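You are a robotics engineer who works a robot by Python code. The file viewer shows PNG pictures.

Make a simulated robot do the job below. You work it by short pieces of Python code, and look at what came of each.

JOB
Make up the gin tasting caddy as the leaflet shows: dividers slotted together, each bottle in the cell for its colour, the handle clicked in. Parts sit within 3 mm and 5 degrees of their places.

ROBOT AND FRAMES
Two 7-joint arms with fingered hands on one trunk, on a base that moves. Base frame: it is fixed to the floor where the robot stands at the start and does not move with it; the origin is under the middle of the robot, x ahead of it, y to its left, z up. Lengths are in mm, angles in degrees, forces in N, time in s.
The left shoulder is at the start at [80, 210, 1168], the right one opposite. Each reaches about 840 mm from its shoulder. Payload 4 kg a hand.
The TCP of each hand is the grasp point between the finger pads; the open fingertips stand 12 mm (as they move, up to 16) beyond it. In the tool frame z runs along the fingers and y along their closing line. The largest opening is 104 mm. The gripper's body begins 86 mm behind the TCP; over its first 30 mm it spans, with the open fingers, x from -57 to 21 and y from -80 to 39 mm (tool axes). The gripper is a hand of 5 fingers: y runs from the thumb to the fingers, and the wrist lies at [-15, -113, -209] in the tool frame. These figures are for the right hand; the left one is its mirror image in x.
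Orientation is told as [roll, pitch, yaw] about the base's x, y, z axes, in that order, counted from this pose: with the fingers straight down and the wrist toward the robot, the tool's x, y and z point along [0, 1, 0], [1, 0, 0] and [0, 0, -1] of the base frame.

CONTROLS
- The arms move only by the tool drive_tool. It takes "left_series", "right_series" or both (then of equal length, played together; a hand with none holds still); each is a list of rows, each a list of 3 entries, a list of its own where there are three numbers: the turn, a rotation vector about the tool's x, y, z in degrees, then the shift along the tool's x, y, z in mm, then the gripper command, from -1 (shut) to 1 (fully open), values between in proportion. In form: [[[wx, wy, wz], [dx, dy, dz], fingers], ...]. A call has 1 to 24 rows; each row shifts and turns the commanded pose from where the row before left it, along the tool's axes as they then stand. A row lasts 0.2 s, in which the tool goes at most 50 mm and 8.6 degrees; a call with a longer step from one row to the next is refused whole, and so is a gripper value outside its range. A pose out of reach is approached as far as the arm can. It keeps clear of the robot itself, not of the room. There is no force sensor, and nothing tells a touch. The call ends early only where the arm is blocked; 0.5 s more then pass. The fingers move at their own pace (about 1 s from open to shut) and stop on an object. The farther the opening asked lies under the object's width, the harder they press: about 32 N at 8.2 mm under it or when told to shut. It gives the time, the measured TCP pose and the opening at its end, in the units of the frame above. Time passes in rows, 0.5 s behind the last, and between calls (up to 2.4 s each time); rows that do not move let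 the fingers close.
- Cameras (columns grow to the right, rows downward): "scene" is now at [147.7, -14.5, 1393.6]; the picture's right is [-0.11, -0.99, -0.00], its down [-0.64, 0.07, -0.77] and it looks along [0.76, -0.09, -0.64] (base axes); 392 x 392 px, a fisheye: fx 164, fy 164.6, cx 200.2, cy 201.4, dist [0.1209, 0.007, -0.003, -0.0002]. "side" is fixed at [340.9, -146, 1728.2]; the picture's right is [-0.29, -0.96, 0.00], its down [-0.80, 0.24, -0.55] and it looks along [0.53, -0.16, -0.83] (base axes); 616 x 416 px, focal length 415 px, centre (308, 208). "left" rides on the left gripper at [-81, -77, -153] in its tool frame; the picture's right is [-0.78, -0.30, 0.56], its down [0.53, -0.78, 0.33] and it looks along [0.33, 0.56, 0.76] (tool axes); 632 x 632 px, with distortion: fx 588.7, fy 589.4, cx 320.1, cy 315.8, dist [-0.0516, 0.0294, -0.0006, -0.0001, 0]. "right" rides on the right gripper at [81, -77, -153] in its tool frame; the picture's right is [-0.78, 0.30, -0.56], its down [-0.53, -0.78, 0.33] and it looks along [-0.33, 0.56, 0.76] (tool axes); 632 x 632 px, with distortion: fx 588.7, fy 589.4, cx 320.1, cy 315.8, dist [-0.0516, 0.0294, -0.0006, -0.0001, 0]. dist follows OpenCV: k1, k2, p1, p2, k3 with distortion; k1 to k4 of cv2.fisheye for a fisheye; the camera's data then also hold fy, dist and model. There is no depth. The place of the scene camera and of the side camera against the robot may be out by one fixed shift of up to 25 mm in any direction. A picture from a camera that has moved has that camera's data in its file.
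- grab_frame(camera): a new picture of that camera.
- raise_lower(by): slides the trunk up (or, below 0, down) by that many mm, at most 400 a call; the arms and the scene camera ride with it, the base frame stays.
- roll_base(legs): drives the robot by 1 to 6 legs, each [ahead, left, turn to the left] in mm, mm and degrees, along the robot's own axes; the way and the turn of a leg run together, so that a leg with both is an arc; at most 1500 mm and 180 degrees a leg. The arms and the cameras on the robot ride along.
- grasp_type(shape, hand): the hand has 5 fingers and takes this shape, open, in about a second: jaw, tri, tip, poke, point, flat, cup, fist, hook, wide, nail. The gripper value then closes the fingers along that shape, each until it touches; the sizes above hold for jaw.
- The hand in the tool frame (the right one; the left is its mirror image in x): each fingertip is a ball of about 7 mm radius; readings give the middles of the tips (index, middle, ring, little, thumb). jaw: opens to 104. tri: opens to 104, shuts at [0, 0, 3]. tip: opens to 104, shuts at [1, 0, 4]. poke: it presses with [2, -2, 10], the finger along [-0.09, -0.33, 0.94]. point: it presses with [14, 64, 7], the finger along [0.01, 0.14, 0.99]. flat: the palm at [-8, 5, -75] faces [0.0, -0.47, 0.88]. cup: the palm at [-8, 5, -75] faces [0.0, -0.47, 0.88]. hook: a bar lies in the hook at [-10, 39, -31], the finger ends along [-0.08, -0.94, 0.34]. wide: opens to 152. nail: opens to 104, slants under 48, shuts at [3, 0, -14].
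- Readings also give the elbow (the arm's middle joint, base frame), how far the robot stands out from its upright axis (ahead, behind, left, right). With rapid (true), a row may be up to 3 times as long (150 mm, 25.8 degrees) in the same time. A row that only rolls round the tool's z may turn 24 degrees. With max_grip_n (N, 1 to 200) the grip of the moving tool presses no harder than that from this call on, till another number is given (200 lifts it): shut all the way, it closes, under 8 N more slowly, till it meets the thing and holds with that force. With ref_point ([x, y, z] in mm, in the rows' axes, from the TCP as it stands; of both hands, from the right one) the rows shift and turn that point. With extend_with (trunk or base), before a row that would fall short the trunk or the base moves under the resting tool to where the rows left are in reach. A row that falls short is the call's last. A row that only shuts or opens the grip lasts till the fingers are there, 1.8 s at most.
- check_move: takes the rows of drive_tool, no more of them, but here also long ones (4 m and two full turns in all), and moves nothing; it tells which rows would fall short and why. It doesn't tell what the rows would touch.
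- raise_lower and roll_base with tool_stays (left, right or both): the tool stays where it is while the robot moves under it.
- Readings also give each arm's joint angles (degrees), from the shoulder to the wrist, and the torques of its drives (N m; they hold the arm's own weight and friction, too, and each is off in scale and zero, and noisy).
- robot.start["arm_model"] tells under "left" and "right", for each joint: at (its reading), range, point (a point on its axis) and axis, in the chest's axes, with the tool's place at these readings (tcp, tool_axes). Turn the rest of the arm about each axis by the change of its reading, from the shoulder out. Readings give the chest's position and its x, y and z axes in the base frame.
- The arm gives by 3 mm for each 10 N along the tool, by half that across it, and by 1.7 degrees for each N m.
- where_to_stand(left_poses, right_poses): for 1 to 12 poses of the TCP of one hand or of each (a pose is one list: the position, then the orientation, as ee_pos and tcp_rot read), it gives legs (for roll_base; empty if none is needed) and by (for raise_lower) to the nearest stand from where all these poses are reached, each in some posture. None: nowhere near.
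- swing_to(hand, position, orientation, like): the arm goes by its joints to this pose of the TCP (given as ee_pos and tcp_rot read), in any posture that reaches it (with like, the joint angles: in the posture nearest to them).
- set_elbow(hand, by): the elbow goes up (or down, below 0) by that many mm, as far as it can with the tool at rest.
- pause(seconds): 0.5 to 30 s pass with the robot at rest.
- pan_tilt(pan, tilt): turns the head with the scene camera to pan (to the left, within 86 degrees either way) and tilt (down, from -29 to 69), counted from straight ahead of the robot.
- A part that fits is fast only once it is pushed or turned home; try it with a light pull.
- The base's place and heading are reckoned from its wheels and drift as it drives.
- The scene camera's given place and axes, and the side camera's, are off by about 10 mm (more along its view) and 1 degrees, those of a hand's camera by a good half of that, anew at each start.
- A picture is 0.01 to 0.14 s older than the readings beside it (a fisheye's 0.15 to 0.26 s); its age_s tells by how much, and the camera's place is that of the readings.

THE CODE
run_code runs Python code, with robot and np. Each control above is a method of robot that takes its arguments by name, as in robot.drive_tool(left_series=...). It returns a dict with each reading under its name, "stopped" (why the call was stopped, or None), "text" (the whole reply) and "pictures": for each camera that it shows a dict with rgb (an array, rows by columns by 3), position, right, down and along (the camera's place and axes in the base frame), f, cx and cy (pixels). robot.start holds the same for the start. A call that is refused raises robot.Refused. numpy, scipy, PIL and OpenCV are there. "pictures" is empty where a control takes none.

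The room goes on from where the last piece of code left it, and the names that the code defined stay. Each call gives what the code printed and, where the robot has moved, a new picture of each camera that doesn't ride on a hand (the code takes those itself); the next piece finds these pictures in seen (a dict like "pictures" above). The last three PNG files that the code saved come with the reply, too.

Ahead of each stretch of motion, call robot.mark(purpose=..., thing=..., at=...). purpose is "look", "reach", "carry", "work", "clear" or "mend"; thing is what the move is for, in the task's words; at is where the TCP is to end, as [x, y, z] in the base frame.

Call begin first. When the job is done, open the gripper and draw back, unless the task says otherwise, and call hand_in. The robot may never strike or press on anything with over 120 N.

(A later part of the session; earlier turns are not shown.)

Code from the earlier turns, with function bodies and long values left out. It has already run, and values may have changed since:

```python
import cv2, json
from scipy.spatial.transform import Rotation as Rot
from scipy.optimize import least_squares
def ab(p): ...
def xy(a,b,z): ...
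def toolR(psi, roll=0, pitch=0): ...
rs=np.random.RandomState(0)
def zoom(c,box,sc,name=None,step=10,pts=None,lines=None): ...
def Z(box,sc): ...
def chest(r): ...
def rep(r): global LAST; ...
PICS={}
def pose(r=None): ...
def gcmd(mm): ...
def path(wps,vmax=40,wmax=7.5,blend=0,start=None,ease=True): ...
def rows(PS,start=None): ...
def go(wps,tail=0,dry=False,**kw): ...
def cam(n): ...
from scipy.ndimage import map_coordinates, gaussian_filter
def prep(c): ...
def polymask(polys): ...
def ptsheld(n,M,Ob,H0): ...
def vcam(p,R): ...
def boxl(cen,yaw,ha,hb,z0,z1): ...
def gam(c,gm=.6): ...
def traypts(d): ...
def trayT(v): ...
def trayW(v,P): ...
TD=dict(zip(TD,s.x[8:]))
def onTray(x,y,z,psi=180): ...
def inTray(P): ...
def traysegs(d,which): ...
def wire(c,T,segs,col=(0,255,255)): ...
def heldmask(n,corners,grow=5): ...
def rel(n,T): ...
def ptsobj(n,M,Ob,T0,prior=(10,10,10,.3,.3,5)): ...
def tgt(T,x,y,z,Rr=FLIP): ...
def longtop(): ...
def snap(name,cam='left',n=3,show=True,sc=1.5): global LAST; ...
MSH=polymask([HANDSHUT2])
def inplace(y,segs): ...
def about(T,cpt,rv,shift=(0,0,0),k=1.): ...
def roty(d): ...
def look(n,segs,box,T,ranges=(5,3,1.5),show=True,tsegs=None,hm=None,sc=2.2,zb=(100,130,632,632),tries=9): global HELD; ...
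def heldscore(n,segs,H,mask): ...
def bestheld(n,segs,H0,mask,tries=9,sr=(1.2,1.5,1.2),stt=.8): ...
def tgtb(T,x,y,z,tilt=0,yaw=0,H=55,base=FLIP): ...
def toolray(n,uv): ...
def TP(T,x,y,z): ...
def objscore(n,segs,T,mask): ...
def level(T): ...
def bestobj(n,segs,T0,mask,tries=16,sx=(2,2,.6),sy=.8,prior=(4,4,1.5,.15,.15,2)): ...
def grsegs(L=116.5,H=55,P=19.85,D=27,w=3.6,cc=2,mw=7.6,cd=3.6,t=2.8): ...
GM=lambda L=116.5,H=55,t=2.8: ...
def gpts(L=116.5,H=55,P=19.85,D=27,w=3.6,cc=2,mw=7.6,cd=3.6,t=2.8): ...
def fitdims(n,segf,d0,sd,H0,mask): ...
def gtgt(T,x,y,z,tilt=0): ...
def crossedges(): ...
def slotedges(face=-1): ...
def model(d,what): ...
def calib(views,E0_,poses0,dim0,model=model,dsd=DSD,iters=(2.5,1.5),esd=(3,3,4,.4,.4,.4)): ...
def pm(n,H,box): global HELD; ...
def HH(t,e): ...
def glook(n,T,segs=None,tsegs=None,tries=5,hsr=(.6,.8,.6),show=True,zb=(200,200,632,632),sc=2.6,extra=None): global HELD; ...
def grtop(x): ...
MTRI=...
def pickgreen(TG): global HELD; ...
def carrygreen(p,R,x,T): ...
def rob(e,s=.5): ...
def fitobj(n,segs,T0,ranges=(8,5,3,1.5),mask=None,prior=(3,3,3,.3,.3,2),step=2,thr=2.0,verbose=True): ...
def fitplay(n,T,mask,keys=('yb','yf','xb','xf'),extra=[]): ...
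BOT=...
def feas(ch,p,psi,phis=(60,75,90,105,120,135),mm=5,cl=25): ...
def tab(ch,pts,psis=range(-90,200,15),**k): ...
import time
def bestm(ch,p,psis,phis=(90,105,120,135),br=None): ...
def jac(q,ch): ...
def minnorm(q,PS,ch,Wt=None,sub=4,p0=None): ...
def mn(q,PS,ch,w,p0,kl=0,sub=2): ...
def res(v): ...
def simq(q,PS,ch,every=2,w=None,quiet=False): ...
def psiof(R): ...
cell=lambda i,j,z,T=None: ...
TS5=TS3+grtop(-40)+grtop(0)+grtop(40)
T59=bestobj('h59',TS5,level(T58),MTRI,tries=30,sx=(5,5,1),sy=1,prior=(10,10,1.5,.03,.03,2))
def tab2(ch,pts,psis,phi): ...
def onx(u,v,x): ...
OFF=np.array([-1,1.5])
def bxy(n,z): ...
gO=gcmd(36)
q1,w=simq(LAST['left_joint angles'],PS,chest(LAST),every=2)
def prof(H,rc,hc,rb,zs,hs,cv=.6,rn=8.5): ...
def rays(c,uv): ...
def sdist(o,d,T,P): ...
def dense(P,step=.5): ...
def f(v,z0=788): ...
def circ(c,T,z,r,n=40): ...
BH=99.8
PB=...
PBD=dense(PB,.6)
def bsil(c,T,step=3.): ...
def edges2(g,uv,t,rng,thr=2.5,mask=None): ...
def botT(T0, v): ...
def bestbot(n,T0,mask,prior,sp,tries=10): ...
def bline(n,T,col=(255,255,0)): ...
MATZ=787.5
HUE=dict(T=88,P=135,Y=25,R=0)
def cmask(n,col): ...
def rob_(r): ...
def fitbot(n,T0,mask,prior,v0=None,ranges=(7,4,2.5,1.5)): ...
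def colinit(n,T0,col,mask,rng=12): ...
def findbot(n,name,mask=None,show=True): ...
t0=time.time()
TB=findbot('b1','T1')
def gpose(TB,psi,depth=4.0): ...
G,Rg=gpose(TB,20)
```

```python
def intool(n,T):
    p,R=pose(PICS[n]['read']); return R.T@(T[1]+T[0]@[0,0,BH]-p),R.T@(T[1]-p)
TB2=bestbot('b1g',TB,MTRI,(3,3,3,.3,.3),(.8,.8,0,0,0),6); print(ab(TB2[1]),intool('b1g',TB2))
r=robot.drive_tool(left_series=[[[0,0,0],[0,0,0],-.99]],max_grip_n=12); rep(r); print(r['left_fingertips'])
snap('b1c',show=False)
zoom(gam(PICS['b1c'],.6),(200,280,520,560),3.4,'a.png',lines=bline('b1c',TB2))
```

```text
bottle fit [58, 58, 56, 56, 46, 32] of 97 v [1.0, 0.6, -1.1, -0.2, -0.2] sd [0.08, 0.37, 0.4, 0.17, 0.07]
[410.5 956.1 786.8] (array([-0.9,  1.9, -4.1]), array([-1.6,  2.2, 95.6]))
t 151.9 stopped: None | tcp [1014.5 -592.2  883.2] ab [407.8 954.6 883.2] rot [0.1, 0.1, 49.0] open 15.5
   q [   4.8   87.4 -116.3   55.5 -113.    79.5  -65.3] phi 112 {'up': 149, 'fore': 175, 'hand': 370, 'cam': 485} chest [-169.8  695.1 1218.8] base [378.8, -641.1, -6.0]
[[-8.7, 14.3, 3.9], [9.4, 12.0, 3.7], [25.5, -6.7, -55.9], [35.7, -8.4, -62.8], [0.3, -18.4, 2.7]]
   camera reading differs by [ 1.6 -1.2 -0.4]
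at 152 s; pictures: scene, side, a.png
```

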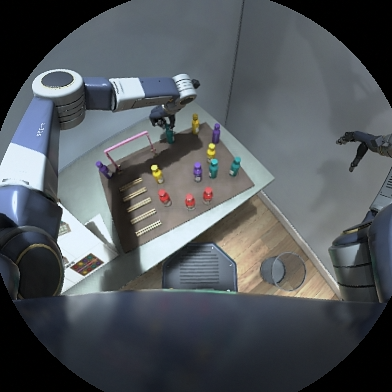

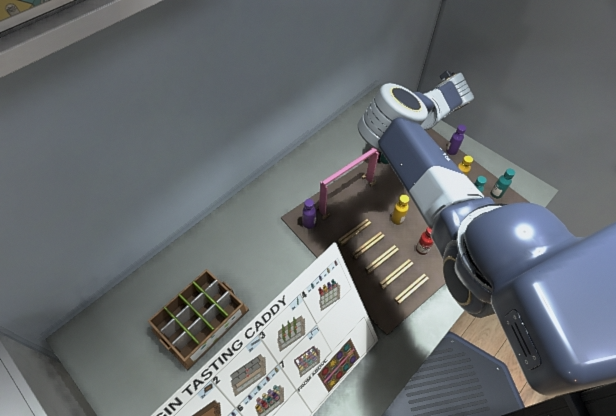

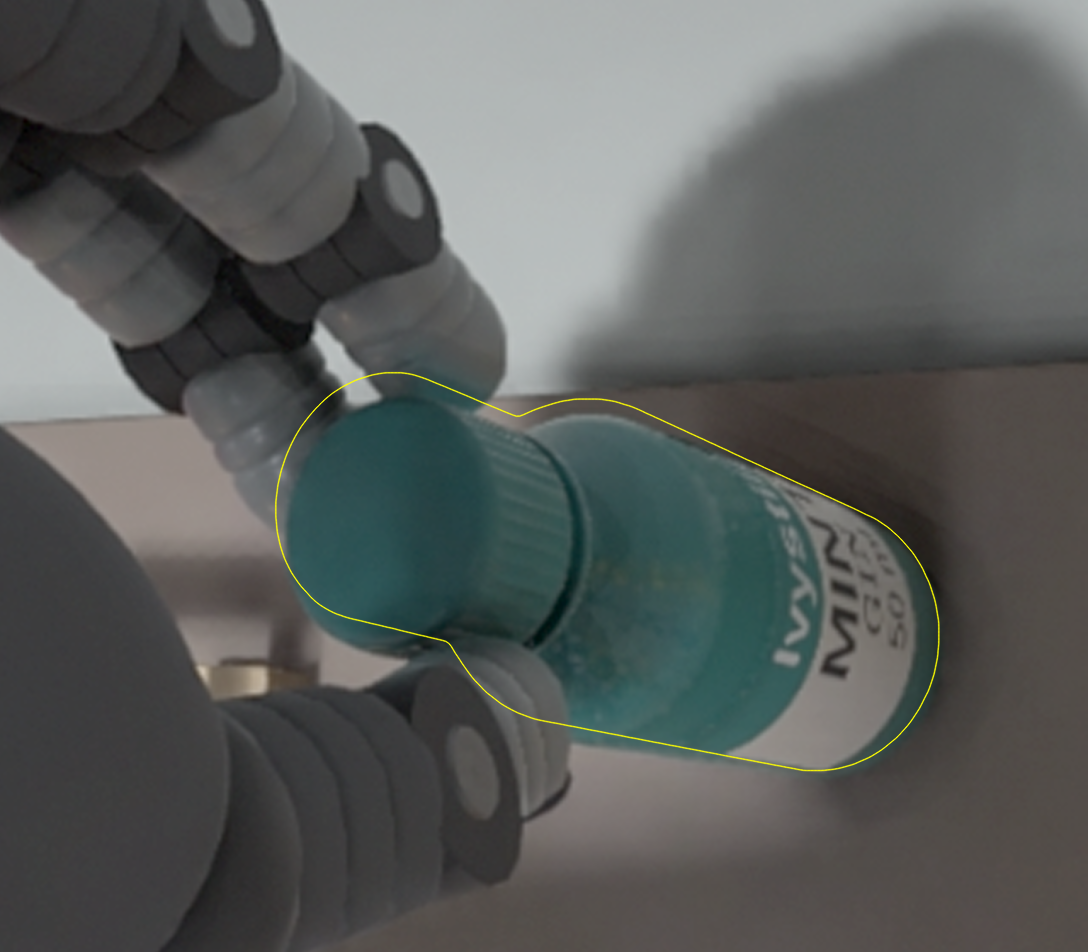

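```python
zz=Z((200,280),3.4)
MB=polymask([[zz(*q) for q in [(-680,400),(0,410),(120,490),(225,680),(370,672),(435,622),(545,628),(592,700),(588,800),(535,900),(330,1200),(-680,1200)]]])
TB3=bestbot('b1c',TB2,MB,(3,3,1,3,3),(1.5,1.5,0,1,1),12); print(intool('b1c',TB3))
zoom(gam(PICS['b1c'],.6),(200,280,520,560),3.4,'a.png',lines=bline('b1c',TB3))
def setheld(n,T):
    global BHELD
    p,R=pose(PICS[n]['read']); BHELD=(R.T@T[0],R.T@(T[1]-p))
def heldT(r=None):
    p,R=pose(r); return R@BHELD[0],p+R@BHELD[1]
def bhold(pb,psi):
    # tool pose that holds the bottle upright with its bottom at pb
    R0=toolR(psi); ax=R0@BHELD[0][:,2]; k=np.cross(ax,[0,0,1.]); R=Rot.from_rotvec(k/(np.linalg.norm(k)+1e-12)*np.arcsin(np.linalg.norm(k))).as_matrix()@R0
    return np.array(pb)-R@BHELD[1],R
setheld('b1c',TB3)
p,R=pose(); g=-.99
W=[(p+[0,0,25],R,g,14),bhold(xy(405,930,900),26)+(g,),bhold(xy(410,880,944),36)+(g,),bhold(xy(440,660,944),72)+(g,),bhold(cell(3,0,45,T59)+xy(0,40,0),100)+(g,),bhold(cell(3,0,20,T59),105)+(g,22)]
PS=go(W,blend=.6,vmax=46,wmax=8.2,tail=1,dry=True)
q1,w=simq(LAST['left_joint angles'],PS,chest(LAST),every=2); print(w)
```

```text
bottle fit [79, 79, 79, 79, 78, 73, 52, 48, 47, 45, 43, 18] of 133 v [-1.6, -2.6, 0.5, 1.1, -0.7] sd [0.05, 0.34, 0.41, 0.14, 0.06]
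(array([-1.2, -1.4, -4.1]), array([-1.5,  1.3, 95.6]))
Traceback (most recent call last):
  File "code140", line 18, in <module>
    PS=go(W,blend=.6,vmax=46,wmax=8.2,tail=1,dry=True)
  File "code21", line 33, in go
    assert len(rw)<=24,len(rw)
           ^^^^^^^^^^^
AssertionError: 29
at 152 s; pictures: a.png
```

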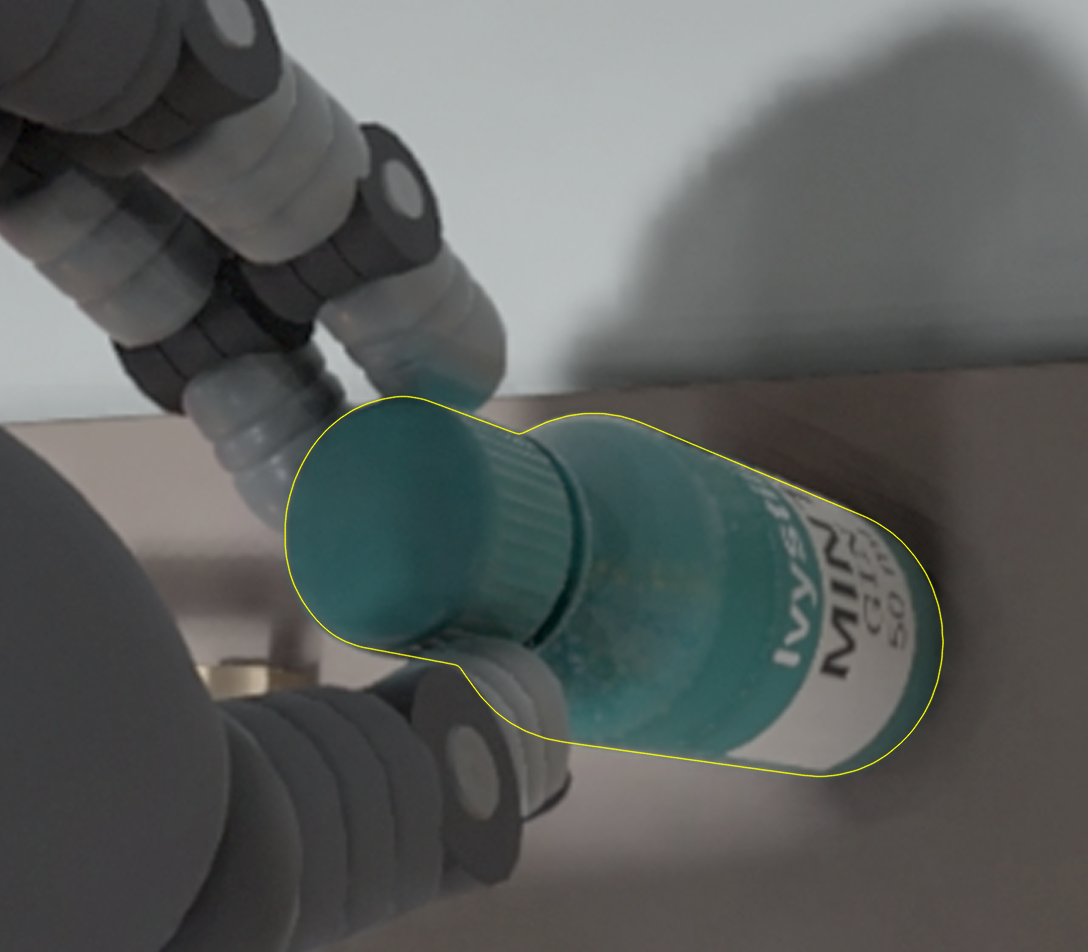

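```python
W=[(p+[0,0,22],R,g,14),bhold(xy(462,905,850),28)+(g,),bhold(xy(490,680,870),68)+(g,),bhold(cell(3,0,34,T59)+xy(3,50,0),102)+(g,),bhold(cell(3,0,21,T59),105)+(g,28)]
PS=go(W,blend=.6,vmax=46,wmax=8.2,tail=1,dry=True)
q1,w=simq(LAST['left_joint angles'],PS,chest(LAST),every=2); print(w)
def obst(PS,skip=(),held=True,left=None):
    # least gap of the carried bottle to bottles on the mat and to the handle
    left=LEFT if left is None else left; out={}
    P=np.array([ab(p+R@BHELD[1]) for p,R,g in PS]); P=np.array([P[i]*(1-u)+P[i+1]*u for i in range(len(P)-1) for u in (0,.33,.67)])
    def gap(h,v): return np.where((h>0)&(v>0),np.hypot(h,v),np.maximum(h,v)).min()
    for n in left:
        if n in skip: continue
        out[n]=gap(np.hypot(*(P[:,:2]-(np.array(BOT[n])+OFF)).T)-34,P[:,2]-888)
    A,B=np.array([420,686.]),np.array([395,864.]); u=np.clip((P[:,:2]-A)@(B-A)/((B-A)@(B-A)),0,1); out['handle']=gap(np.linalg.norm(P[:,:2]-A-u[:,None]*(B-A),axis=1)-17-14,P[:,2]-925)
    return {k:round(float(v)) for k,v in sorted(out.items(),key=lambda x:x[1])[:3]}
LEFT=list(BOT); OFF=np.array([-2,4.]); print(obst(PS,('T1',)))
```

```text
Traceback (most recent call last):
  File "code141", line 3, in <module>
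    PS=go(W,blend=.6,vmax=46,wmax=8.2,tail=1,dry=True)
  File "code21", line 33, in go
    assert len(rw)<=24,len(rw)
           ^^^^^^^^^^^
AssertionError: 25
at 152 s; pictures: none, as the robot has not moved
```

```python
def obst(PS,skip=(),left=None):
    left=LEFT if left is None else left; out={}
    P=np.array([ab(p+R@BHELD[1]) for p,R,g in PS]); P=np.array([P[i]*(1-u)+P[i+1]*u for i in range(len(P)-1) for u in (0,.33,.67)])
    def gap(h,v): return np.where((h>0)&(v>0),np.hypot(h,v),np.maximum(h,v)).min()
    for n in left:
        if n in skip: continue
        out[n]=gap(np.hypot(*(P[:,:2]-(np.array(BOT[n])+OFF)).T)-34,P[:,2]-888)
    A,B=np.array([420,686.]),np.array([395,864.]); u=np.clip((P[:,:2]-A)@(B-A)/((B-A)@(B-A)),0,1); out['handle']=gap(np.linalg.norm(P[:,:2]-A-u[:,None]*(B-A),axis=1)-17-14,P[:,2]-925)
    return {k:round(float(v)) for k,v in sorted(out.items(),key=lambda x:x[1])[:3]}
LEFT=list(BOT); OFF=np.array([-2,4.])
W=[(p+[0,0,22],R,g,16),bhold(xy(462,905,850),28)+(g,),bhold(xy(490,680,870),68)+(g,),bhold(cell(3,0,34,T59)+xy(3,50,0),102)+(g,),bhold(cell(3,0,21,T59),105)+(g,32)]
PS=go(W,blend=.6,vmax=48,wmax=8.2,tail=1,dry=True)
q1,w=simq(LAST['left_joint angles'],PS,chest(LAST),every=3); print(w); print(obst(PS,('T1',)))
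```

```text
23 rows; left hand would fall short: row 14, 15 (row 14: joint 4 at its end (1 is at the shoulder); short by 38.0 mm and 4.0 degrees; another posture of the arm reaches the last pose; with extend_with the robot looks for a place from which the rows are in reach)
0 [408. 956. 891.] psi 20 [5.0, 88.0, -116.0, 55.0, -112.0, 80.0, -66.0] phi 112 m 31 dq 1 {'up': 151, 'fore': 179, 'hand': 372, 'cam': 489}
3 [463. 888. 946.] psi 31 [15.0, 95.0, -114.0, 58.0, -107.0, 84.0, -69.0] phi 113 m 29 dq 5 {'up': 152, 'fore': 179, 'hand': 330, 'cam': 453}
6 [481. 751. 959.] psi 55 [32.0, 99.0, -115.0, 68.0, -101.0, 91.0, -54.0] phi 116 m 24 dq 5 {'up': 151, 'fore': 174, 'hand': 237, 'cam': 368}
9 [529. 624. 966.] psi 76 [43.0, 100.0, -117.0, 60.0, -96.0, 93.0, -54.0] phi 118 m 22 dq 7 {'up': 152, 'fore': 169, 'hand': 213, 'cam': 342}
12 [613. 509. 967.] psi 93 [35.0, 89.0, -120.0, 12.0, -95.0, 92.0, -75.0] phi 120 m 10 dq 24 {'up': 112, 'fore': 129, 'hand': 285, 'cam': 409}
15 [613. 428. 964.] psi 103 [5459.0, -323.0, -6480.0, -1567.0, 68.0, 60.0, -1540.0] phi 0 m -6333 dq 506 {'up': -22, 'fore': -14, 'hand': 223, 'cam': 349}
18 [529. 383. 959.] psi 104 [5636.0, -416.0, -6505.0, -1503.0, -377.0, 120.0, -1171.0] phi 21 m -6358 dq 7 {'up': -46, 'fore': -38, 'hand': 205, 'cam': 336}
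21 [459. 346. 954.] psi 105 [5647.0, -405.0, -6507.0, -1523.0, -381.0, 125.0, -1179.0] phi 19 m -6360 dq 4 {'up': -34, 'fore': -47, 'hand': 136, 'cam': 267}
{'m': -6408, 'up': -46, 'fore': -50, 'hand': 74, 'cam': 79, 'dq': 6230, 'j4': -2155}
{'handle': 38, 'P1': 49, 'Y1': 92}
at 152 s; pictures: scene, side
```

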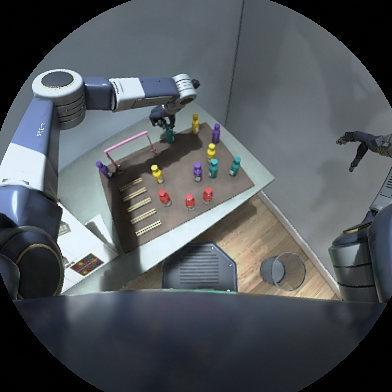

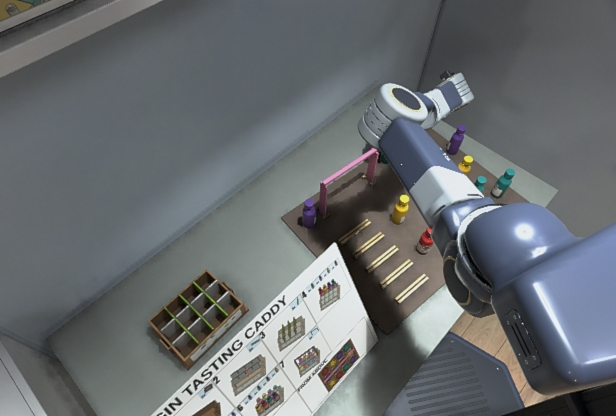

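```python
def dab(a,b,z=0): return xy(a,b,z)-xy(0,0,0)
W=[(p+[0,0,22],R,g,14),bhold(xy(460,908,850),28)+(g,),bhold(xy(484,680,870),68)+(g,),bhold(cell(3,0,34,T59)+dab(3,50),102)+(g,),bhold(cell(3,0,21,T59),105)+(g,25)]
PS=go(W,blend=.6,vmax=45,wmax=8.2,tail=1,dry=True)
q1,w=simq(LAST['left_joint angles'],PS,chest(LAST),every=3); print(w); print(obst(PS,('T1',)))
```

```text
19 rows; every row is in reach
0 [408. 956. 890.] psi 20 [5.0, 88.0, -116.0, 55.0, -112.0, 80.0, -66.0] phi 112 m 31 dq 1 {'up': 151, 'fore': 178, 'hand': 373, 'cam': 489}
3 [457. 901. 943.] psi 29 [13.0, 94.0, -114.0, 57.0, -107.0, 84.0, -69.0] phi 113 m 30 dq 4 {'up': 153, 'fore': 180, 'hand': 339, 'cam': 460}
6 [474. 770. 958.] psi 52 [30.0, 99.0, -115.0, 68.0, -102.0, 91.0, -55.0] phi 116 m 24 dq 5 {'up': 150, 'fore': 175, 'hand': 245, 'cam': 376}
9 [480. 637. 966.] psi 73 [46.0, 102.0, -116.0, 74.0, -96.0, 93.0, -46.0] phi 118 m 22 dq 6 {'up': 162, 'fore': 168, 'hand': 173, 'cam': 305}
12 [470. 503. 967.] psi 89 [63.0, 105.0, -118.0, 78.0, -94.0, 92.0, -45.0] phi 121 m 19 dq 5 {'up': 178, 'fore': 160, 'hand': 141, 'cam': 265}
15 [461. 382. 964.] psi 103 [75.0, 104.0, -121.0, 71.0, -93.0, 89.0, -49.0] phi 124 m 20 dq 3 {'up': 186, 'fore': 156, 'hand': 137, 'cam': 269}
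17 [459. 346. 954.] psi 105 [77.0, 103.0, -123.0, 68.0, -93.0, 87.0, -51.0] phi 125 m 21 dq 1 {'up': 183, 'fore': 147, 'hand': 136, 'cam': 267}
{'m': 19, 'up': 150, 'fore': 147, 'hand': 136, 'cam': 265, 'dq': 6, 'j4': 55}
{'P1': 28, 'handle': 31, 'Y1': 92}
at 152 s; pictures: scene, side
```

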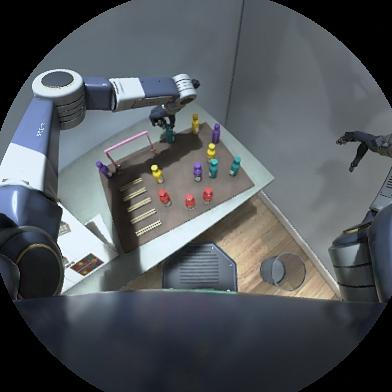

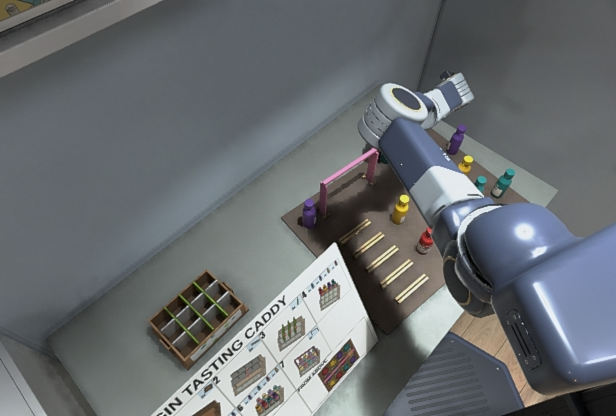

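```python
robot.mark(purpose='carry',thing='teal bottle, back row right cell',at=[float(v) for v in bhold(cell(3,0,-45,T59),105)[0]])
go(W,blend=.6,vmax=45,wmax=8.2,tail=1); LEFT.remove('T1')
def fillsil(n,T,grow=4):
    uv,t=bsil(cam(n),T,1.); m=np.zeros((632,632),np.uint8)
    if uv is None: return m>0
    cv2.fillPoly(m,[np.round(uv).astype(np.int32)],1); return cv2.dilate(m,np.ones((2*grow+1,)*2,np.uint8))>0
PLACED=[]
def placedmask(n,T):
    m=np.zeros((632,632),bool)
    for i,j in PLACED: m|=fillsil(n,(np.eye(3),cell(i,j,-45,T)),8)
    return m
TSB=traysegs(**TD) if False else TS5
def blook(n,T,sx=1.5,sp=(1,1,0,1.2,1.2),tries=10,zb=(200,200,632,632),sc=2.4,show=True):
    snap(n,show=False)
    TBh=bestbot(n,heldT(),MB,(1.5,1.5,.7,3,3),sp,tries); setheld(n,TBh)
    T=bestobj(n,TSB,level(T),MSH|MB|fillsil(n,TBh)|placedmask(n,T),tries=12,sx=(sx,sx,.5),sy=.5,prior=(4,4,1,.03,.03,1.2))
    inT=lambda q:T[0].T@(q-T[1]); print('  bottom',inT(TBh[1]),'cap',inT(TBh[1]+TBh[0][:,2]*BH),'in tool',*intool(n,TBh))
    if show: zoom(gam(PICS[n],.7),zb,sc,'a.png',lines=wire(cam(n),T,TSB)+bline(n,TBh))
    return T
T60=blook('b1h',T59,sx=2.5)
```

```text
t 156.8 stopped: None | tcp [762.3 -33.5 955.3] ab [458.1 343.7 955.3] rot [0.0, 1.5, 134.1] open 12.9
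   q [  80.1   99.5 -116.1   68.9  -99.7   90.9  -51.6] phi 117 {'up': 170, 'fore': 136, 'hand': 132, 'cam': 264} chest [-170.4  692.3 1220. ] base [378.8, -641.1, -6.0]
   rows 19 err [-1.8  1.2  1.1] [ 0.1 -0.1  0.1]
  bottle fit [97, 97, 87, 60, 39, 39, 39, 32, 25, 22] of 131 v [0.5, 1.3, 0.9, -3.4, 0.4] sd [0.29, 0.05, 0.35, 0.05, 0.12]
[561, 561, 412, 412, 411, 348, 346, 345] at [420.7 291.1 837.9] [-0.0, -0.0, 1.99]
  bottom [58.8 35.1 23.1] cap [ 54.1  38.4 122.7] in tool [-2.8 -0.5 -5.1] [ 1.5 -1.7 94.6]
at 157 s; pictures: scene, side, a.png
```

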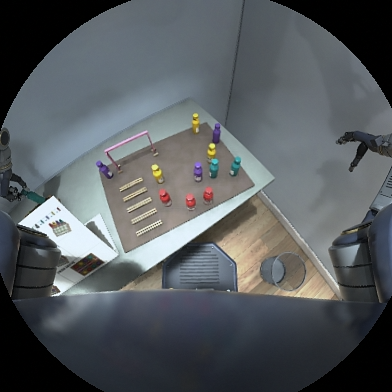

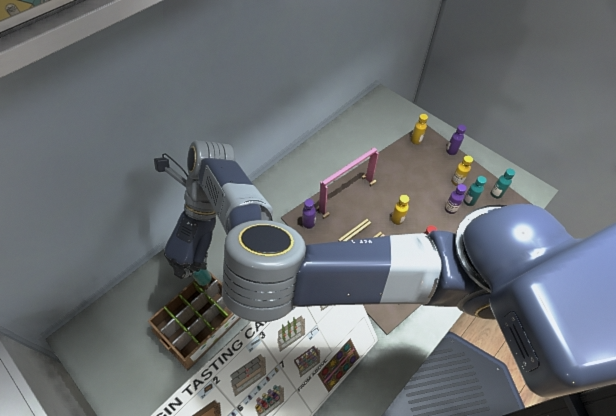

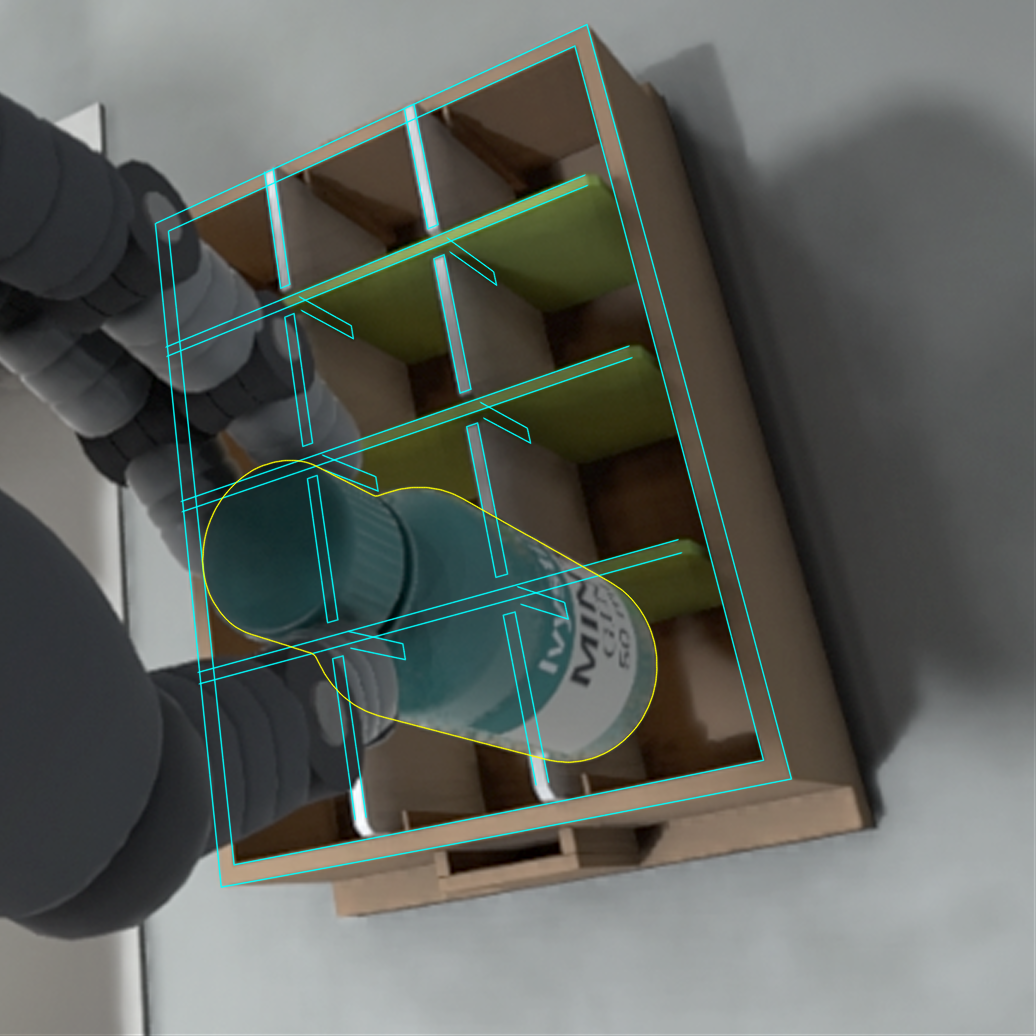

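```python
print(LAST['left_fingertips'])
zoom(gam(PICS['b1h'],.6),(220,320,500,540),3.8,'a.png')
```

```text
[[-7.5, 13.6, 4.5], [9.7, 10.5, 3.4], [24.8, -4.7, -66.3], [37.4, -5.9, -69.6], [-1.1, -16.4, 2.7]]
at 157 s; pictures: a.png
```

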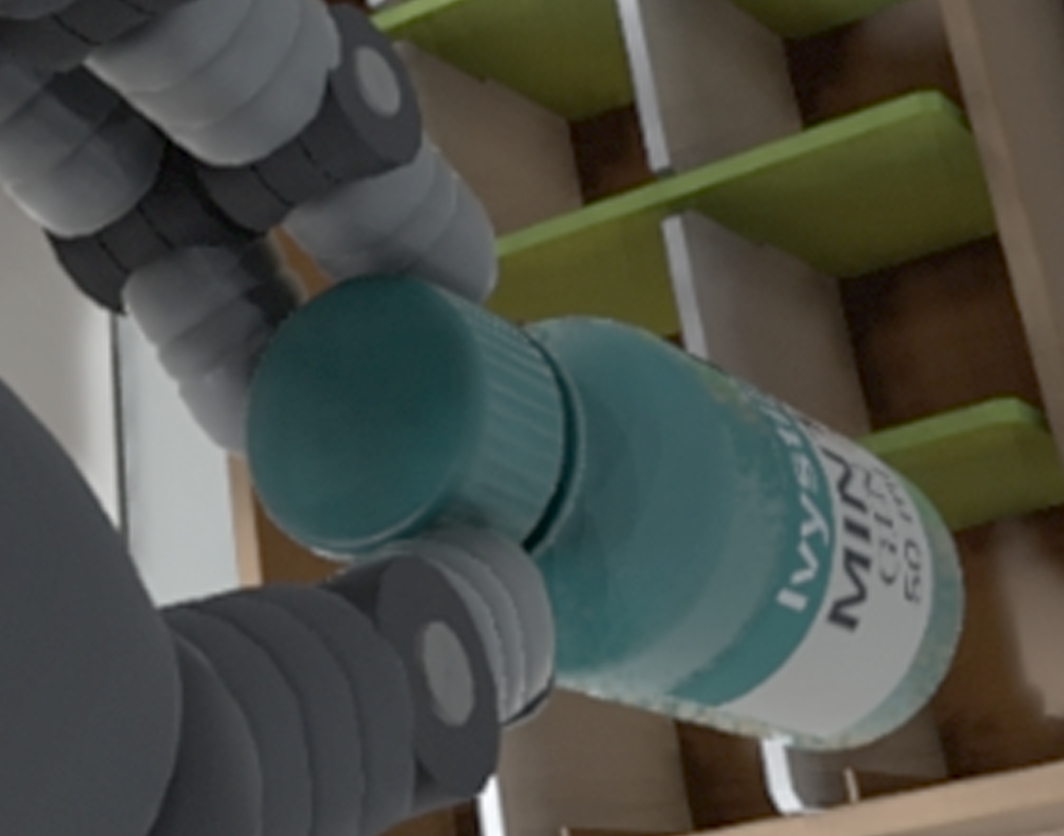

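```python
cell=lambda i,j,z,T=None: TP(T,(-60.1,-20,20,60.1)[i],(40.1,0,-40.1)[j],z)
go([bhold(cell(3,0,13,T60),105)+(g,4)],tail=1)
T61=blook('b1i',T60)
print(LAST['left_fingertips'])
```

```text
t 157.9 stopped: None | tcp [769.4 -36.  944.3] ab [463.1 349.3 944.3] rot [-2.5, -0.8, 134.0] open 10.7
   q [  78.1   98.3 -117.8   69.8 -102.4   90.2  -47. ] phi 118 {'up': 163, 'fore': 128, 'hand': 136, 'cam': 262} chest [-170.3  692.3 1220. ] base [378.8, -641.1, -6.0]
   rows 5 err [ 2.3  1.9 -1.2] [ 0.1  0.1 -0. ]
  bottle fit [86, 84, 84, 84, 84, 71, 60, 50, 49, 43] of 130 v [0.9, -0.1, 0.7, 1.1, 1.2] sd [0.28, 0.05, 0.35, 0.05, 0.12]
[521, 521, 521, 521, 521, 521, 521, 354] at [420.9 289.8 837.6] [0.0, -0.0, 2.04]
  bottom [59.3 42.9 12.4] cap [ 62.1  43.8 112.2] in tool [-3.5 -1.4 -5.8] [ 1.   0.3 93.9]
[[-7.5, 13.6, 4.5], [9.0, 10.4, 4.2], [24.8, -4.7, -66.3], [37.4, -5.9, -69.6], [-1.1, -16.4, 2.7]]
at 158 s; pictures: scene, side, a.png
```

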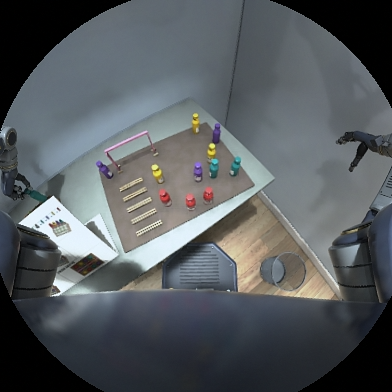

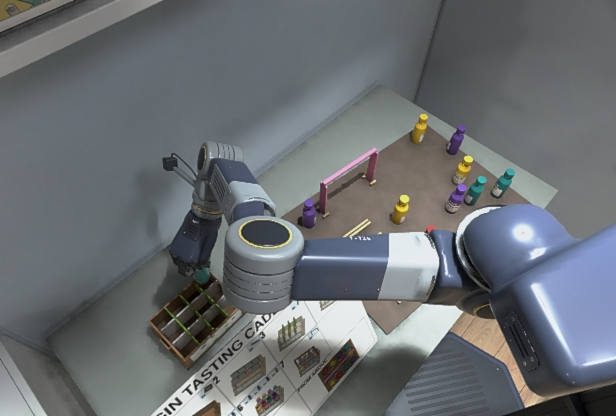

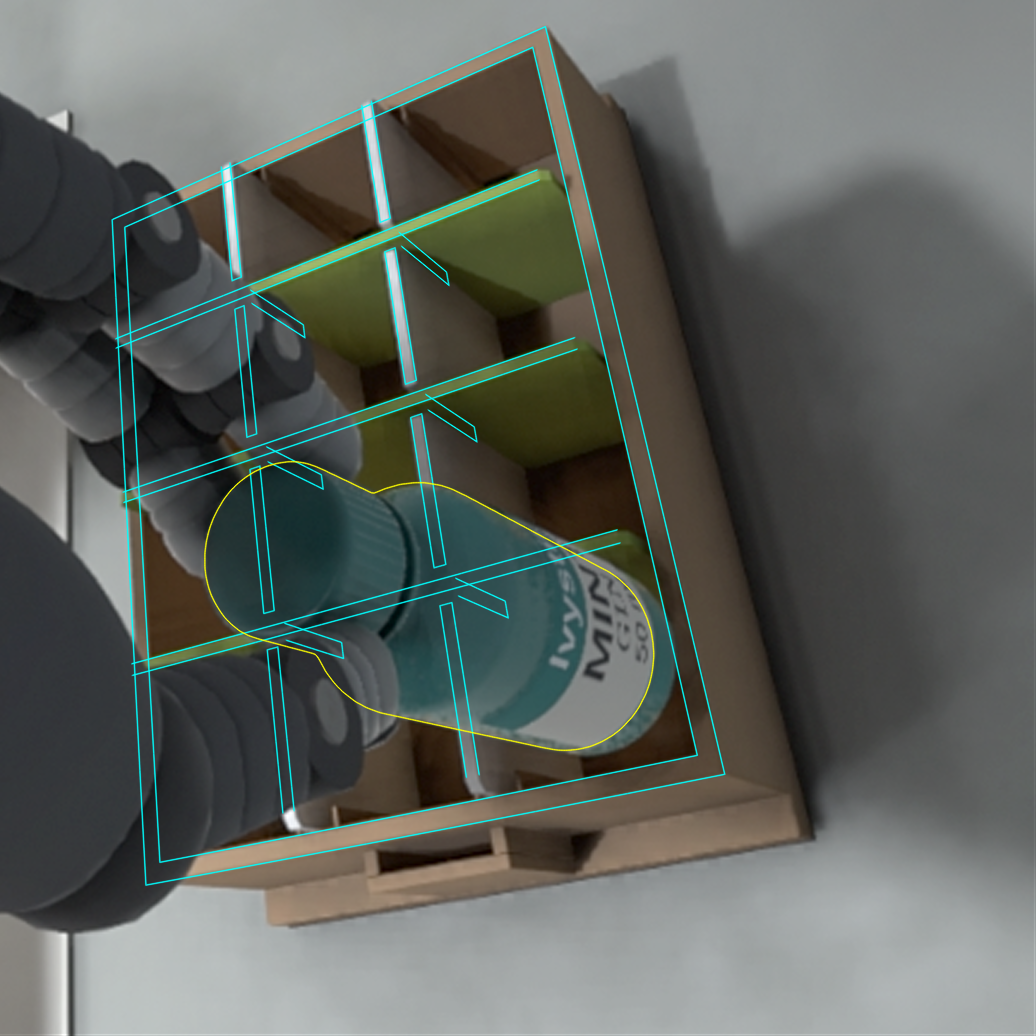

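```python
def colscore(n,T,col,mask):
    # bottle colour found just outside the outline counts against a fit
    uv,t=bsil(cam(n),T,2.); nn=np.c_[-t[:,1],t[:,0]]; sg=np.sign(((uv-uv.mean(0))*nn).sum()); M_=PICS[n].setdefault('cm'+col,cmask(n,col)); s=0
    for k in (2.5,4):
        q=np.clip(uv+sg*nn*k,0,631).astype(int); ok=~mask[q[:,1],q[:,0]]; s+=M_[q[ok,1],q[ok,0]].sum()
    return s/2
def bestbot(n,T0,mask,prior,sp,tries=10,col=None):
    res=[]
    for i in range(tries):
        try:
            x=list(fitbot(n,T0,mask,prior,rs.randn(5)*np.array(sp)*(i>0),ranges=(7,4,2.5,1.5) if i%2==0 else (4,2.5,1.5)))
            if col: x[2]-=.5*colscore(n,x[0],col,mask)
            res.append(x)
        except Exception as e: pass
    res.sort(key=lambda x:-x[2]); b=res[0]; print('  bottle fit',[round(x[2]) for x in res[:8]],'of',b[3],'v',np.round(b[1],1).tolist()); return b[0]
snap('b1j',show=False)
for n in ('b1i','b1j'):
    p,R=pose(PICS[n]['read']); T0=(np.eye(3),p+R@np.array([-1.5,-1,-4.3])-[0,0,BH])
    TBh=bestbot(n,T0,MB,(1.5,1.5,.7,4,4),(.7,.7,0,2.5,2.5),24,'T'); inT=lambda q:T61[0].T@(q-T61[1])
    print('  bottom',inT(TBh[1]),'cap',inT(TBh[1]+TBh[0][:,2]*BH),'in tool',*intool(n,TBh))
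zoom(gam(PICS['b1j'],.6),(220,320,500,540),3.8,'a.png',lines=bline('b1j',TBh))
```

```text
bottle fit [99, 99, 98, 70, 69, 64, 62, 55] of 137 v [0.3, 1.0, 0.4, 1.6, -2.0]
  bottom [60.8 46.7 11.4] cap [ 61.5  42.3 111.1] in tool [-2.1 -0.5 -4.7] [-2.3 -2.1 95.1]
  bottle fit [100, 98, 97, 70, 68, 68, 68, 61] of 136 v [0.8, 1.2, 0.8, 1.5, -1.7]
  bottom [61.2 46.8 11.5] cap [ 61.8  42.9 111.3] in tool [-2.6 -0.7 -5. ] [-2.3 -2.2 94.8]
at 158 s; pictures: a.png
```

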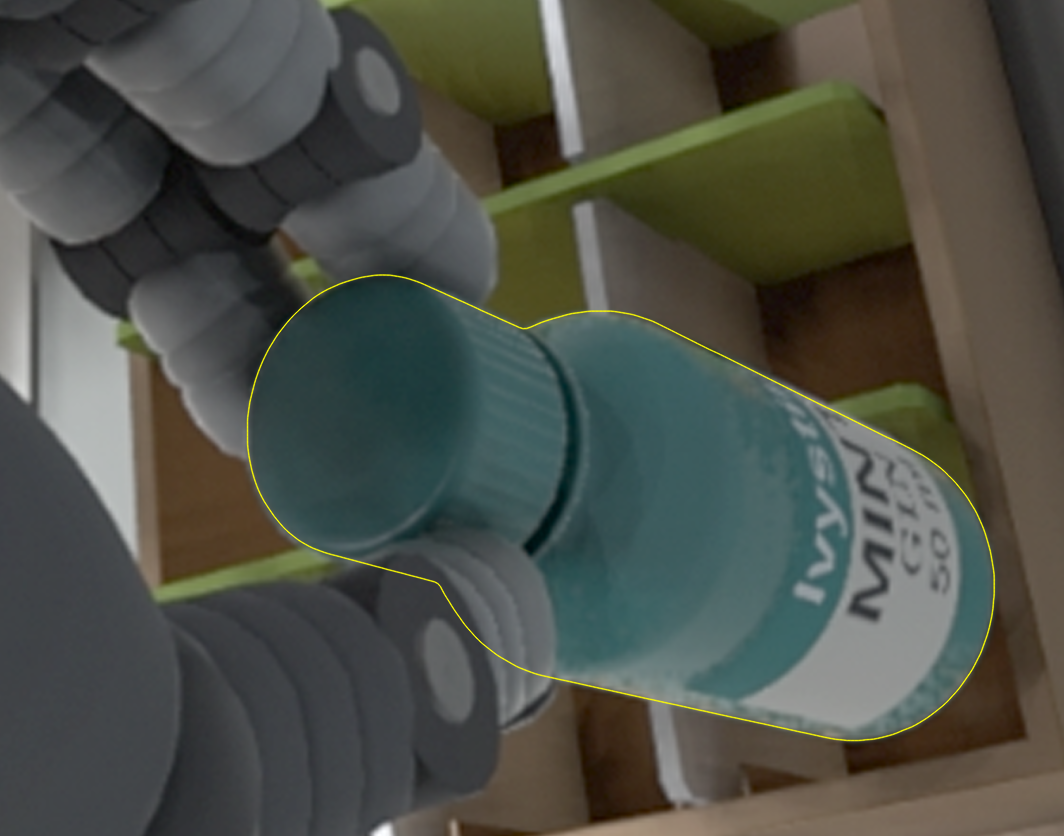

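```python
setheld('b1j',TBh)
def blook(n,T,col,sx=1.5,sp=(.7,.7,0,2,2),tries=18,zb=(200,200,632,632),sc=2.4,show=True):
    snap(n,show=False); p,R=pose(); Th=heldT(); k=R.T@(Th[1]+Th[0][:,2]*BH-p)
    k[:2]=(k[:2]+np.array([-1.5,-1]))/2; T0=(Th[0],p+R@k-Th[0][:,2]*BH)
    TBh=bestbot(n,T0,MB,(1.5,1.5,.7,4,4),sp,tries,col); setheld(n,TBh)
    T=bestobj(n,TSB,level(T),MSH|MB|fillsil(n,TBh)|placedmask(n,T),tries=12,sx=(sx,sx,.5),sy=.5,prior=(4,4,1,.03,.03,1.2))
    inT=lambda q:T[0].T@(q-T[1]); print('  bottom',inT(TBh[1]),'cap',inT(TBh[1]+TBh[0][:,2]*BH),'in tool',*intool(n,TBh)); print('  tips',[LAST['left_fingertips'][i] for i in (0,1,4)])
    if show: zoom(gam(PICS[n],.7),zb,sc,'a.png',lines=wire(cam(n),T,TSB)+bline(n,TBh))
    return T
T61=bestobj('b1j',TSB,level(T61),MSH|MB|fillsil('b1j',TBh),tries=3,sx=(.5,.5,.5),sy=.3,prior=(4,4,1,.03,.03,1.2))
go([bhold(cell(3,0,12.5,T61)+dab(.5,.3),105)+(g,3)],tail=1)
T62=blook('b1k',T61,'T')
```

```text
[515, 514, 514] at [420.9 290.1 837.4] [-0.0, -0.0, 2.03]
t 158.5 stopped: None | tcp [767.3 -38.1 945.1] ab [460.3 350.1 945.1] rot [-0.2, -0.6, 134.0] open 12.0
   q [  77.6   98.3 -117.7   68.3 -101.    91.5  -49.4] phi 118 {'up': 163, 'fore': 130, 'hand': 136, 'cam': 265} chest [-170.3  692.3 1220. ] base [378.8, -641.1, -6.0]
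   rows 2 err [ 0.  -1.3  0.4] [-0.2 -0.2 -0. ]
  bottle fit [101, 100, 99, 98, 97, 97, 96, 54] of 134 v [0.4, 0.4, 0.4, -0.7, 1.0]
[549, 549, 548, 548, 548, 548, 548, 548] at [420.8 290.3 837.2] [-0.0, -0.0, 1.93]
  bottom [61.8 38.9 13.8] cap [ 61.3  40.9 113.6] in tool [-2.8 -0.8 -5.4] [-0.4 -2.  94.3]
  tips [[-7.5, 13.6, 4.5], [9.0, 10.4, 4.2], [0.1, -16.5, 2.7]]
at 159 s; pictures: scene, side, a.png
```

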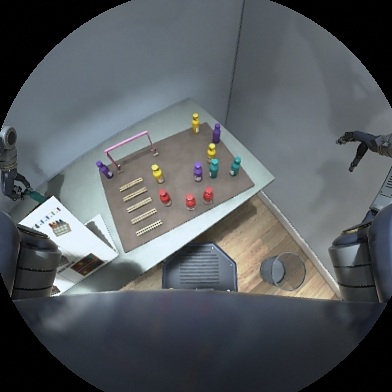

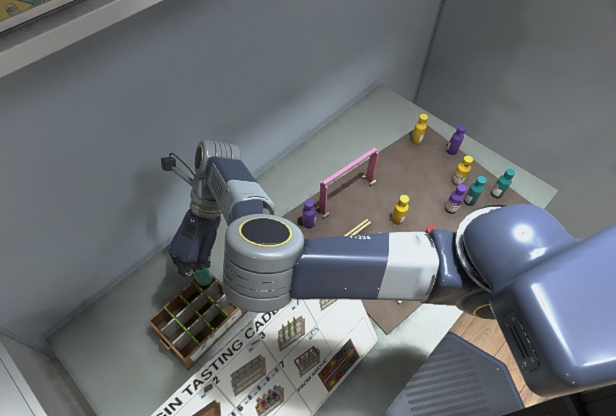

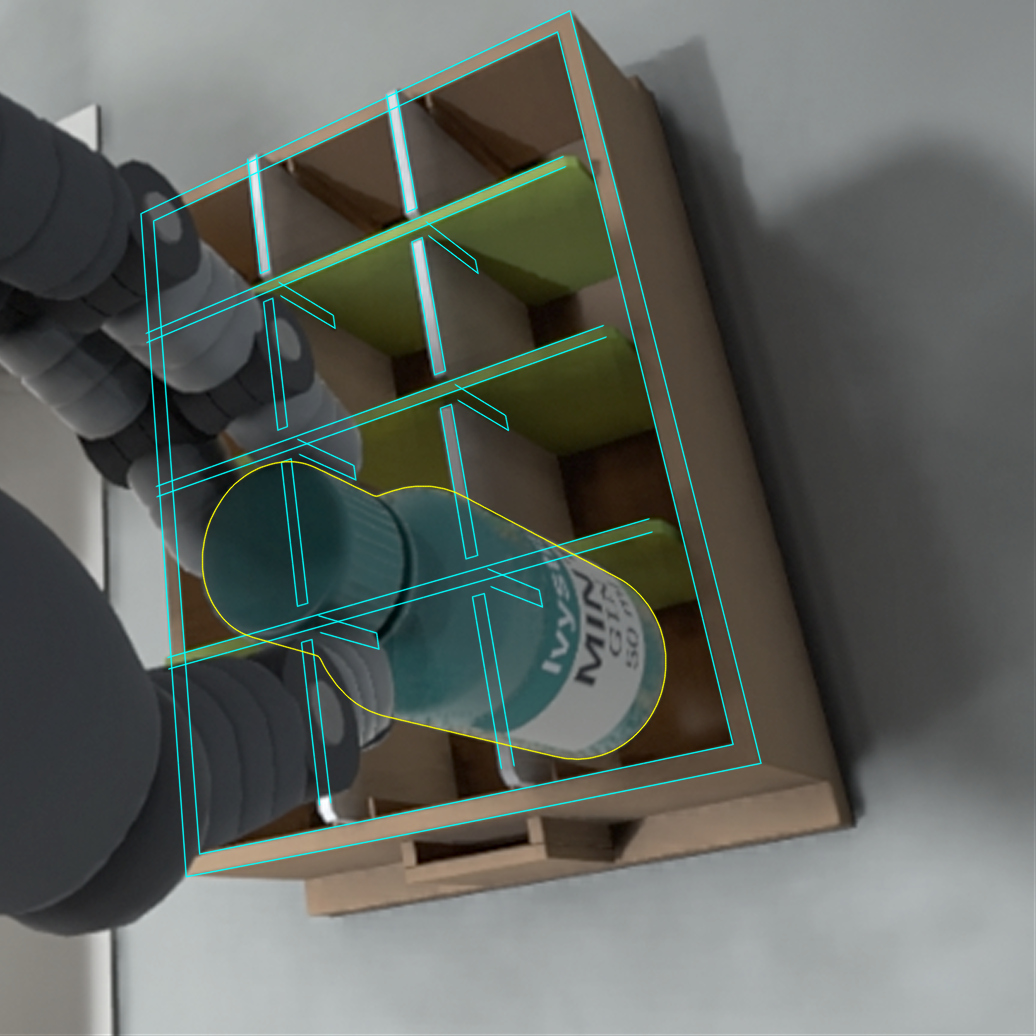

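```python
go([bhold(cell(3,0,12,T62)+dab(.2,0),105)+(g,2),bhold(cell(3,0,-8,T62),105)+(g,6)],tail=0,ease=False)
T63=blook('b1l',T62,'T'); print(LAST['left_joint torques'])
```

```text
t 159.9 stopped: None | tcp [767.3 -36.7 924.1] ab [460.9 348.9 924.1] rot [-1.1, -0.7, 134.1] open 12.1
   q [  77.5   96.  -119.1   68.2 -102.8   89.2  -47.3] phi 118 {'up': 152, 'fore': 116, 'hand': 138, 'cam': 260} chest [-170.2  692.3 1220. ] base [378.8, -641.1, -6.0]
   rows 5 err [0.8 0.3 0.6] [-0.1  0.2  0.1]
  bottle fit [91, 90, 89, 85, 85, 82, 81, 75] of 134 v [0.2, 0.5, -0.0, -0.2, 0.1]
[498, 498, 498, 498, 498, 498, 498, 498] at [421.3 289.9 837.7] [0.0, -0.0, 1.98]
  bottom [60.8 39.8 -8.1] cap [60.5 40.4 91.7] in tool [-2.7 -0.7 -5.4] [-0.  -2.  94.4]
  tips [[-7.5, 13.6, 4.5], [9.0, 10.4, 4.2], [0.1, -16.5, 2.7]]
[-0.26, 15.59, 2.81, -1.28, -0.81, 0.66, 0.09]
at 160 s; pictures: scene, side, a.png
```

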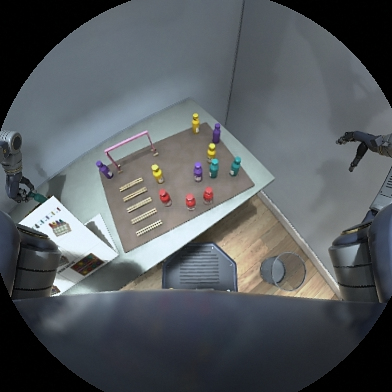

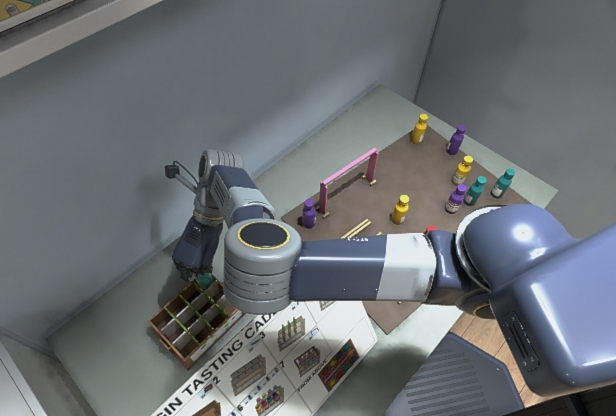

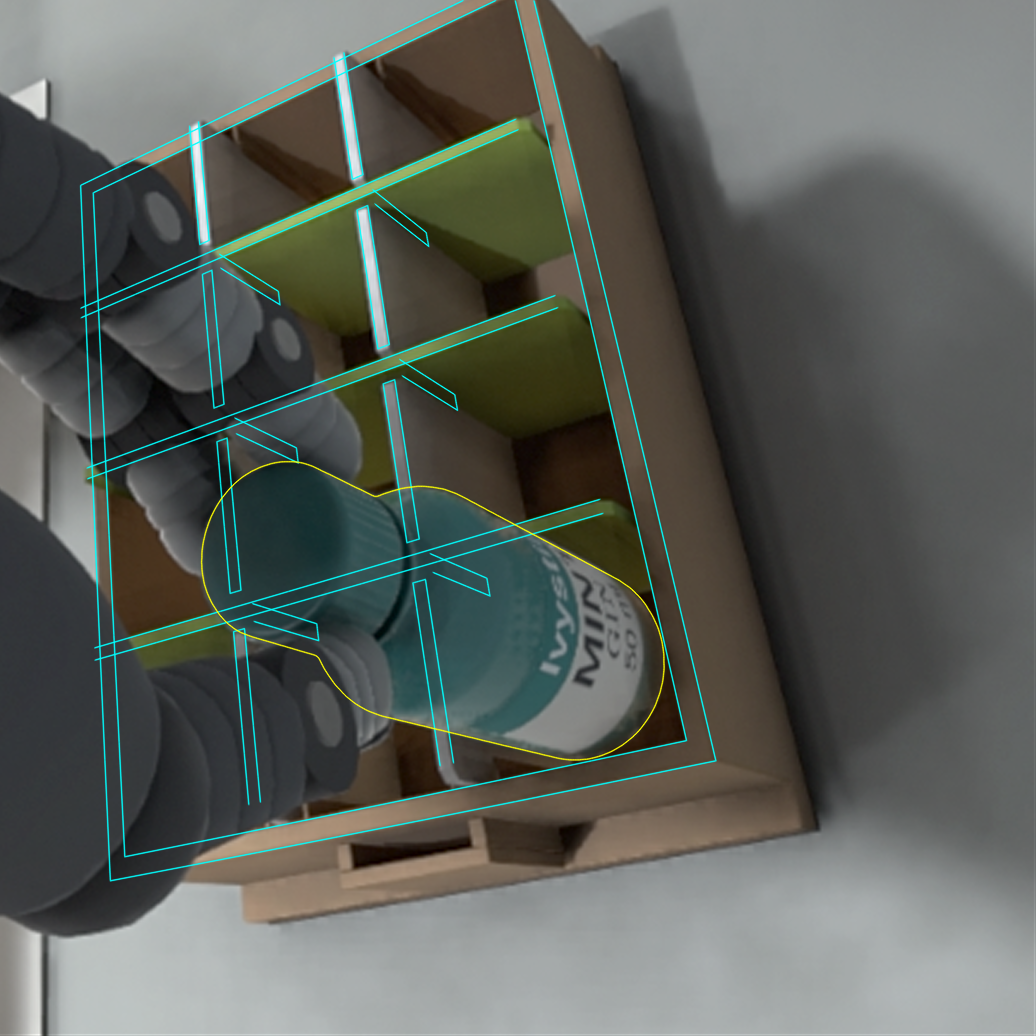

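```python
def setdown(i,j,T,psi):
    a=bhold(cell(i,j,-39,T),psi); b=bhold(cell(i,j,-45.3,T),psi)
    go([a+(-.99,11),b+(-.99,4)],ease=False,tail=0)
def letgo(name,up=42,side=(0,12)):
    p,R=pose(); robot.mark(purpose='clear',thing=name,at=[float(v) for v in p+dab(*side,up)])
    rw=[[[0,0,0],[0,0,0],gcmd(29)]]+rows(path([(p+[0,0,16],R,gcmd(29),8),(p+dab(*side,up),R,gO,16)],ease=False))
    rep(robot.drive_tool(left_series=rw))
def placed(n,i,j,T,col,show=True):
    snap(n,show=False); PLACED.append((i,j))
    T=bestobj(n,TSB,level(T),MTRI|placedmask(n,T),tries=8,sx=(1.2,1.2,.5),sy=.5,prior=(4,4,1,.03,.03,1.2))
    T0=(np.eye(3),cell(i,j,-45,T)); c=cam(n)
    low=fillsil(n,T0,6); up=np.zeros((632,632),np.uint8); cv2.fillConvexPoly(up,cv2.convexHull(np.round(np.vstack([circ(c,T0,62,21),circ(c,T0,BH+1,15)])).astype(np.int32)),1)
    Tb=bestbot(n,T0,MTRI|(up==0),(2,2,.5,.5,.5),(1,1,0,0,0),8); inT=lambda q:T[0].T@(q-T[1]); print('  placed',(i,j),col,'cap at',inT(Tb[1]+Tb[0][:,2]*BH),'bottom',inT(Tb[1]))
    if show: zoom(gam(PICS[n],.7),(150,150,632,632),2.2,'a.png',lines=bline(n,Tb))
    return T
setdown(3,0,T63,105); print(LAST['left_joint torques'])
letgo('teal bottle, back row')
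T64=placed('b1p',3,0,T63,'T')
```

```text
t 161.3 stopped: None | tcp [765.9 -36.3 886.8] ab [459.9 347.9 886.8] rot [-1.6, -1.1, 134.0] open 11.4
   q [  76.3   91.7 -121.7   65.9 -105.3   86.   -45.3] phi 118 {'up': 130, 'fore': 92, 'hand': 144, 'cam': 258} chest [-170.8  692.5 1220. ] base [378.8, -641.1, -6.0]
   rows 5 err [-1.1  0.   0. ] [ 0.3  0.2 -0. ]
[0.18, 14.15, 2.42, -0.75, -0.47, 0.65, 0.07]
t 163.6 stopped: None | tcp [770.9 -47.7 927.1] ab [458.8 360.3 927.1] rot [-1.5, -1.2, 134.0] open 35.5
   q [  77.1   95.6 -117.9   69.7 -104.    90.7  -45.3] phi 116 {'up': 151, 'fore': 116, 'hand': 135, 'cam': 258} chest [-171.2  692.2 1221.9] base [378.8, -641.1, -6.0]
[508, 508, 507, 507, 507, 506, 352, 342] at [420.9 290.4 837.9] [0.0, -0.01, 1.9]
  bottle fit [58, 58, 58, 57, 57, 57, 56, 28] of 78 v [1.1, 2.5, -0.0, 0.1, 0.1]
  placed (3, 0) T cap at [58.6 42.3 54.8] bottom [ 58.3  42.2 -45. ]
at 164 s; pictures: scene, side, a.png
```

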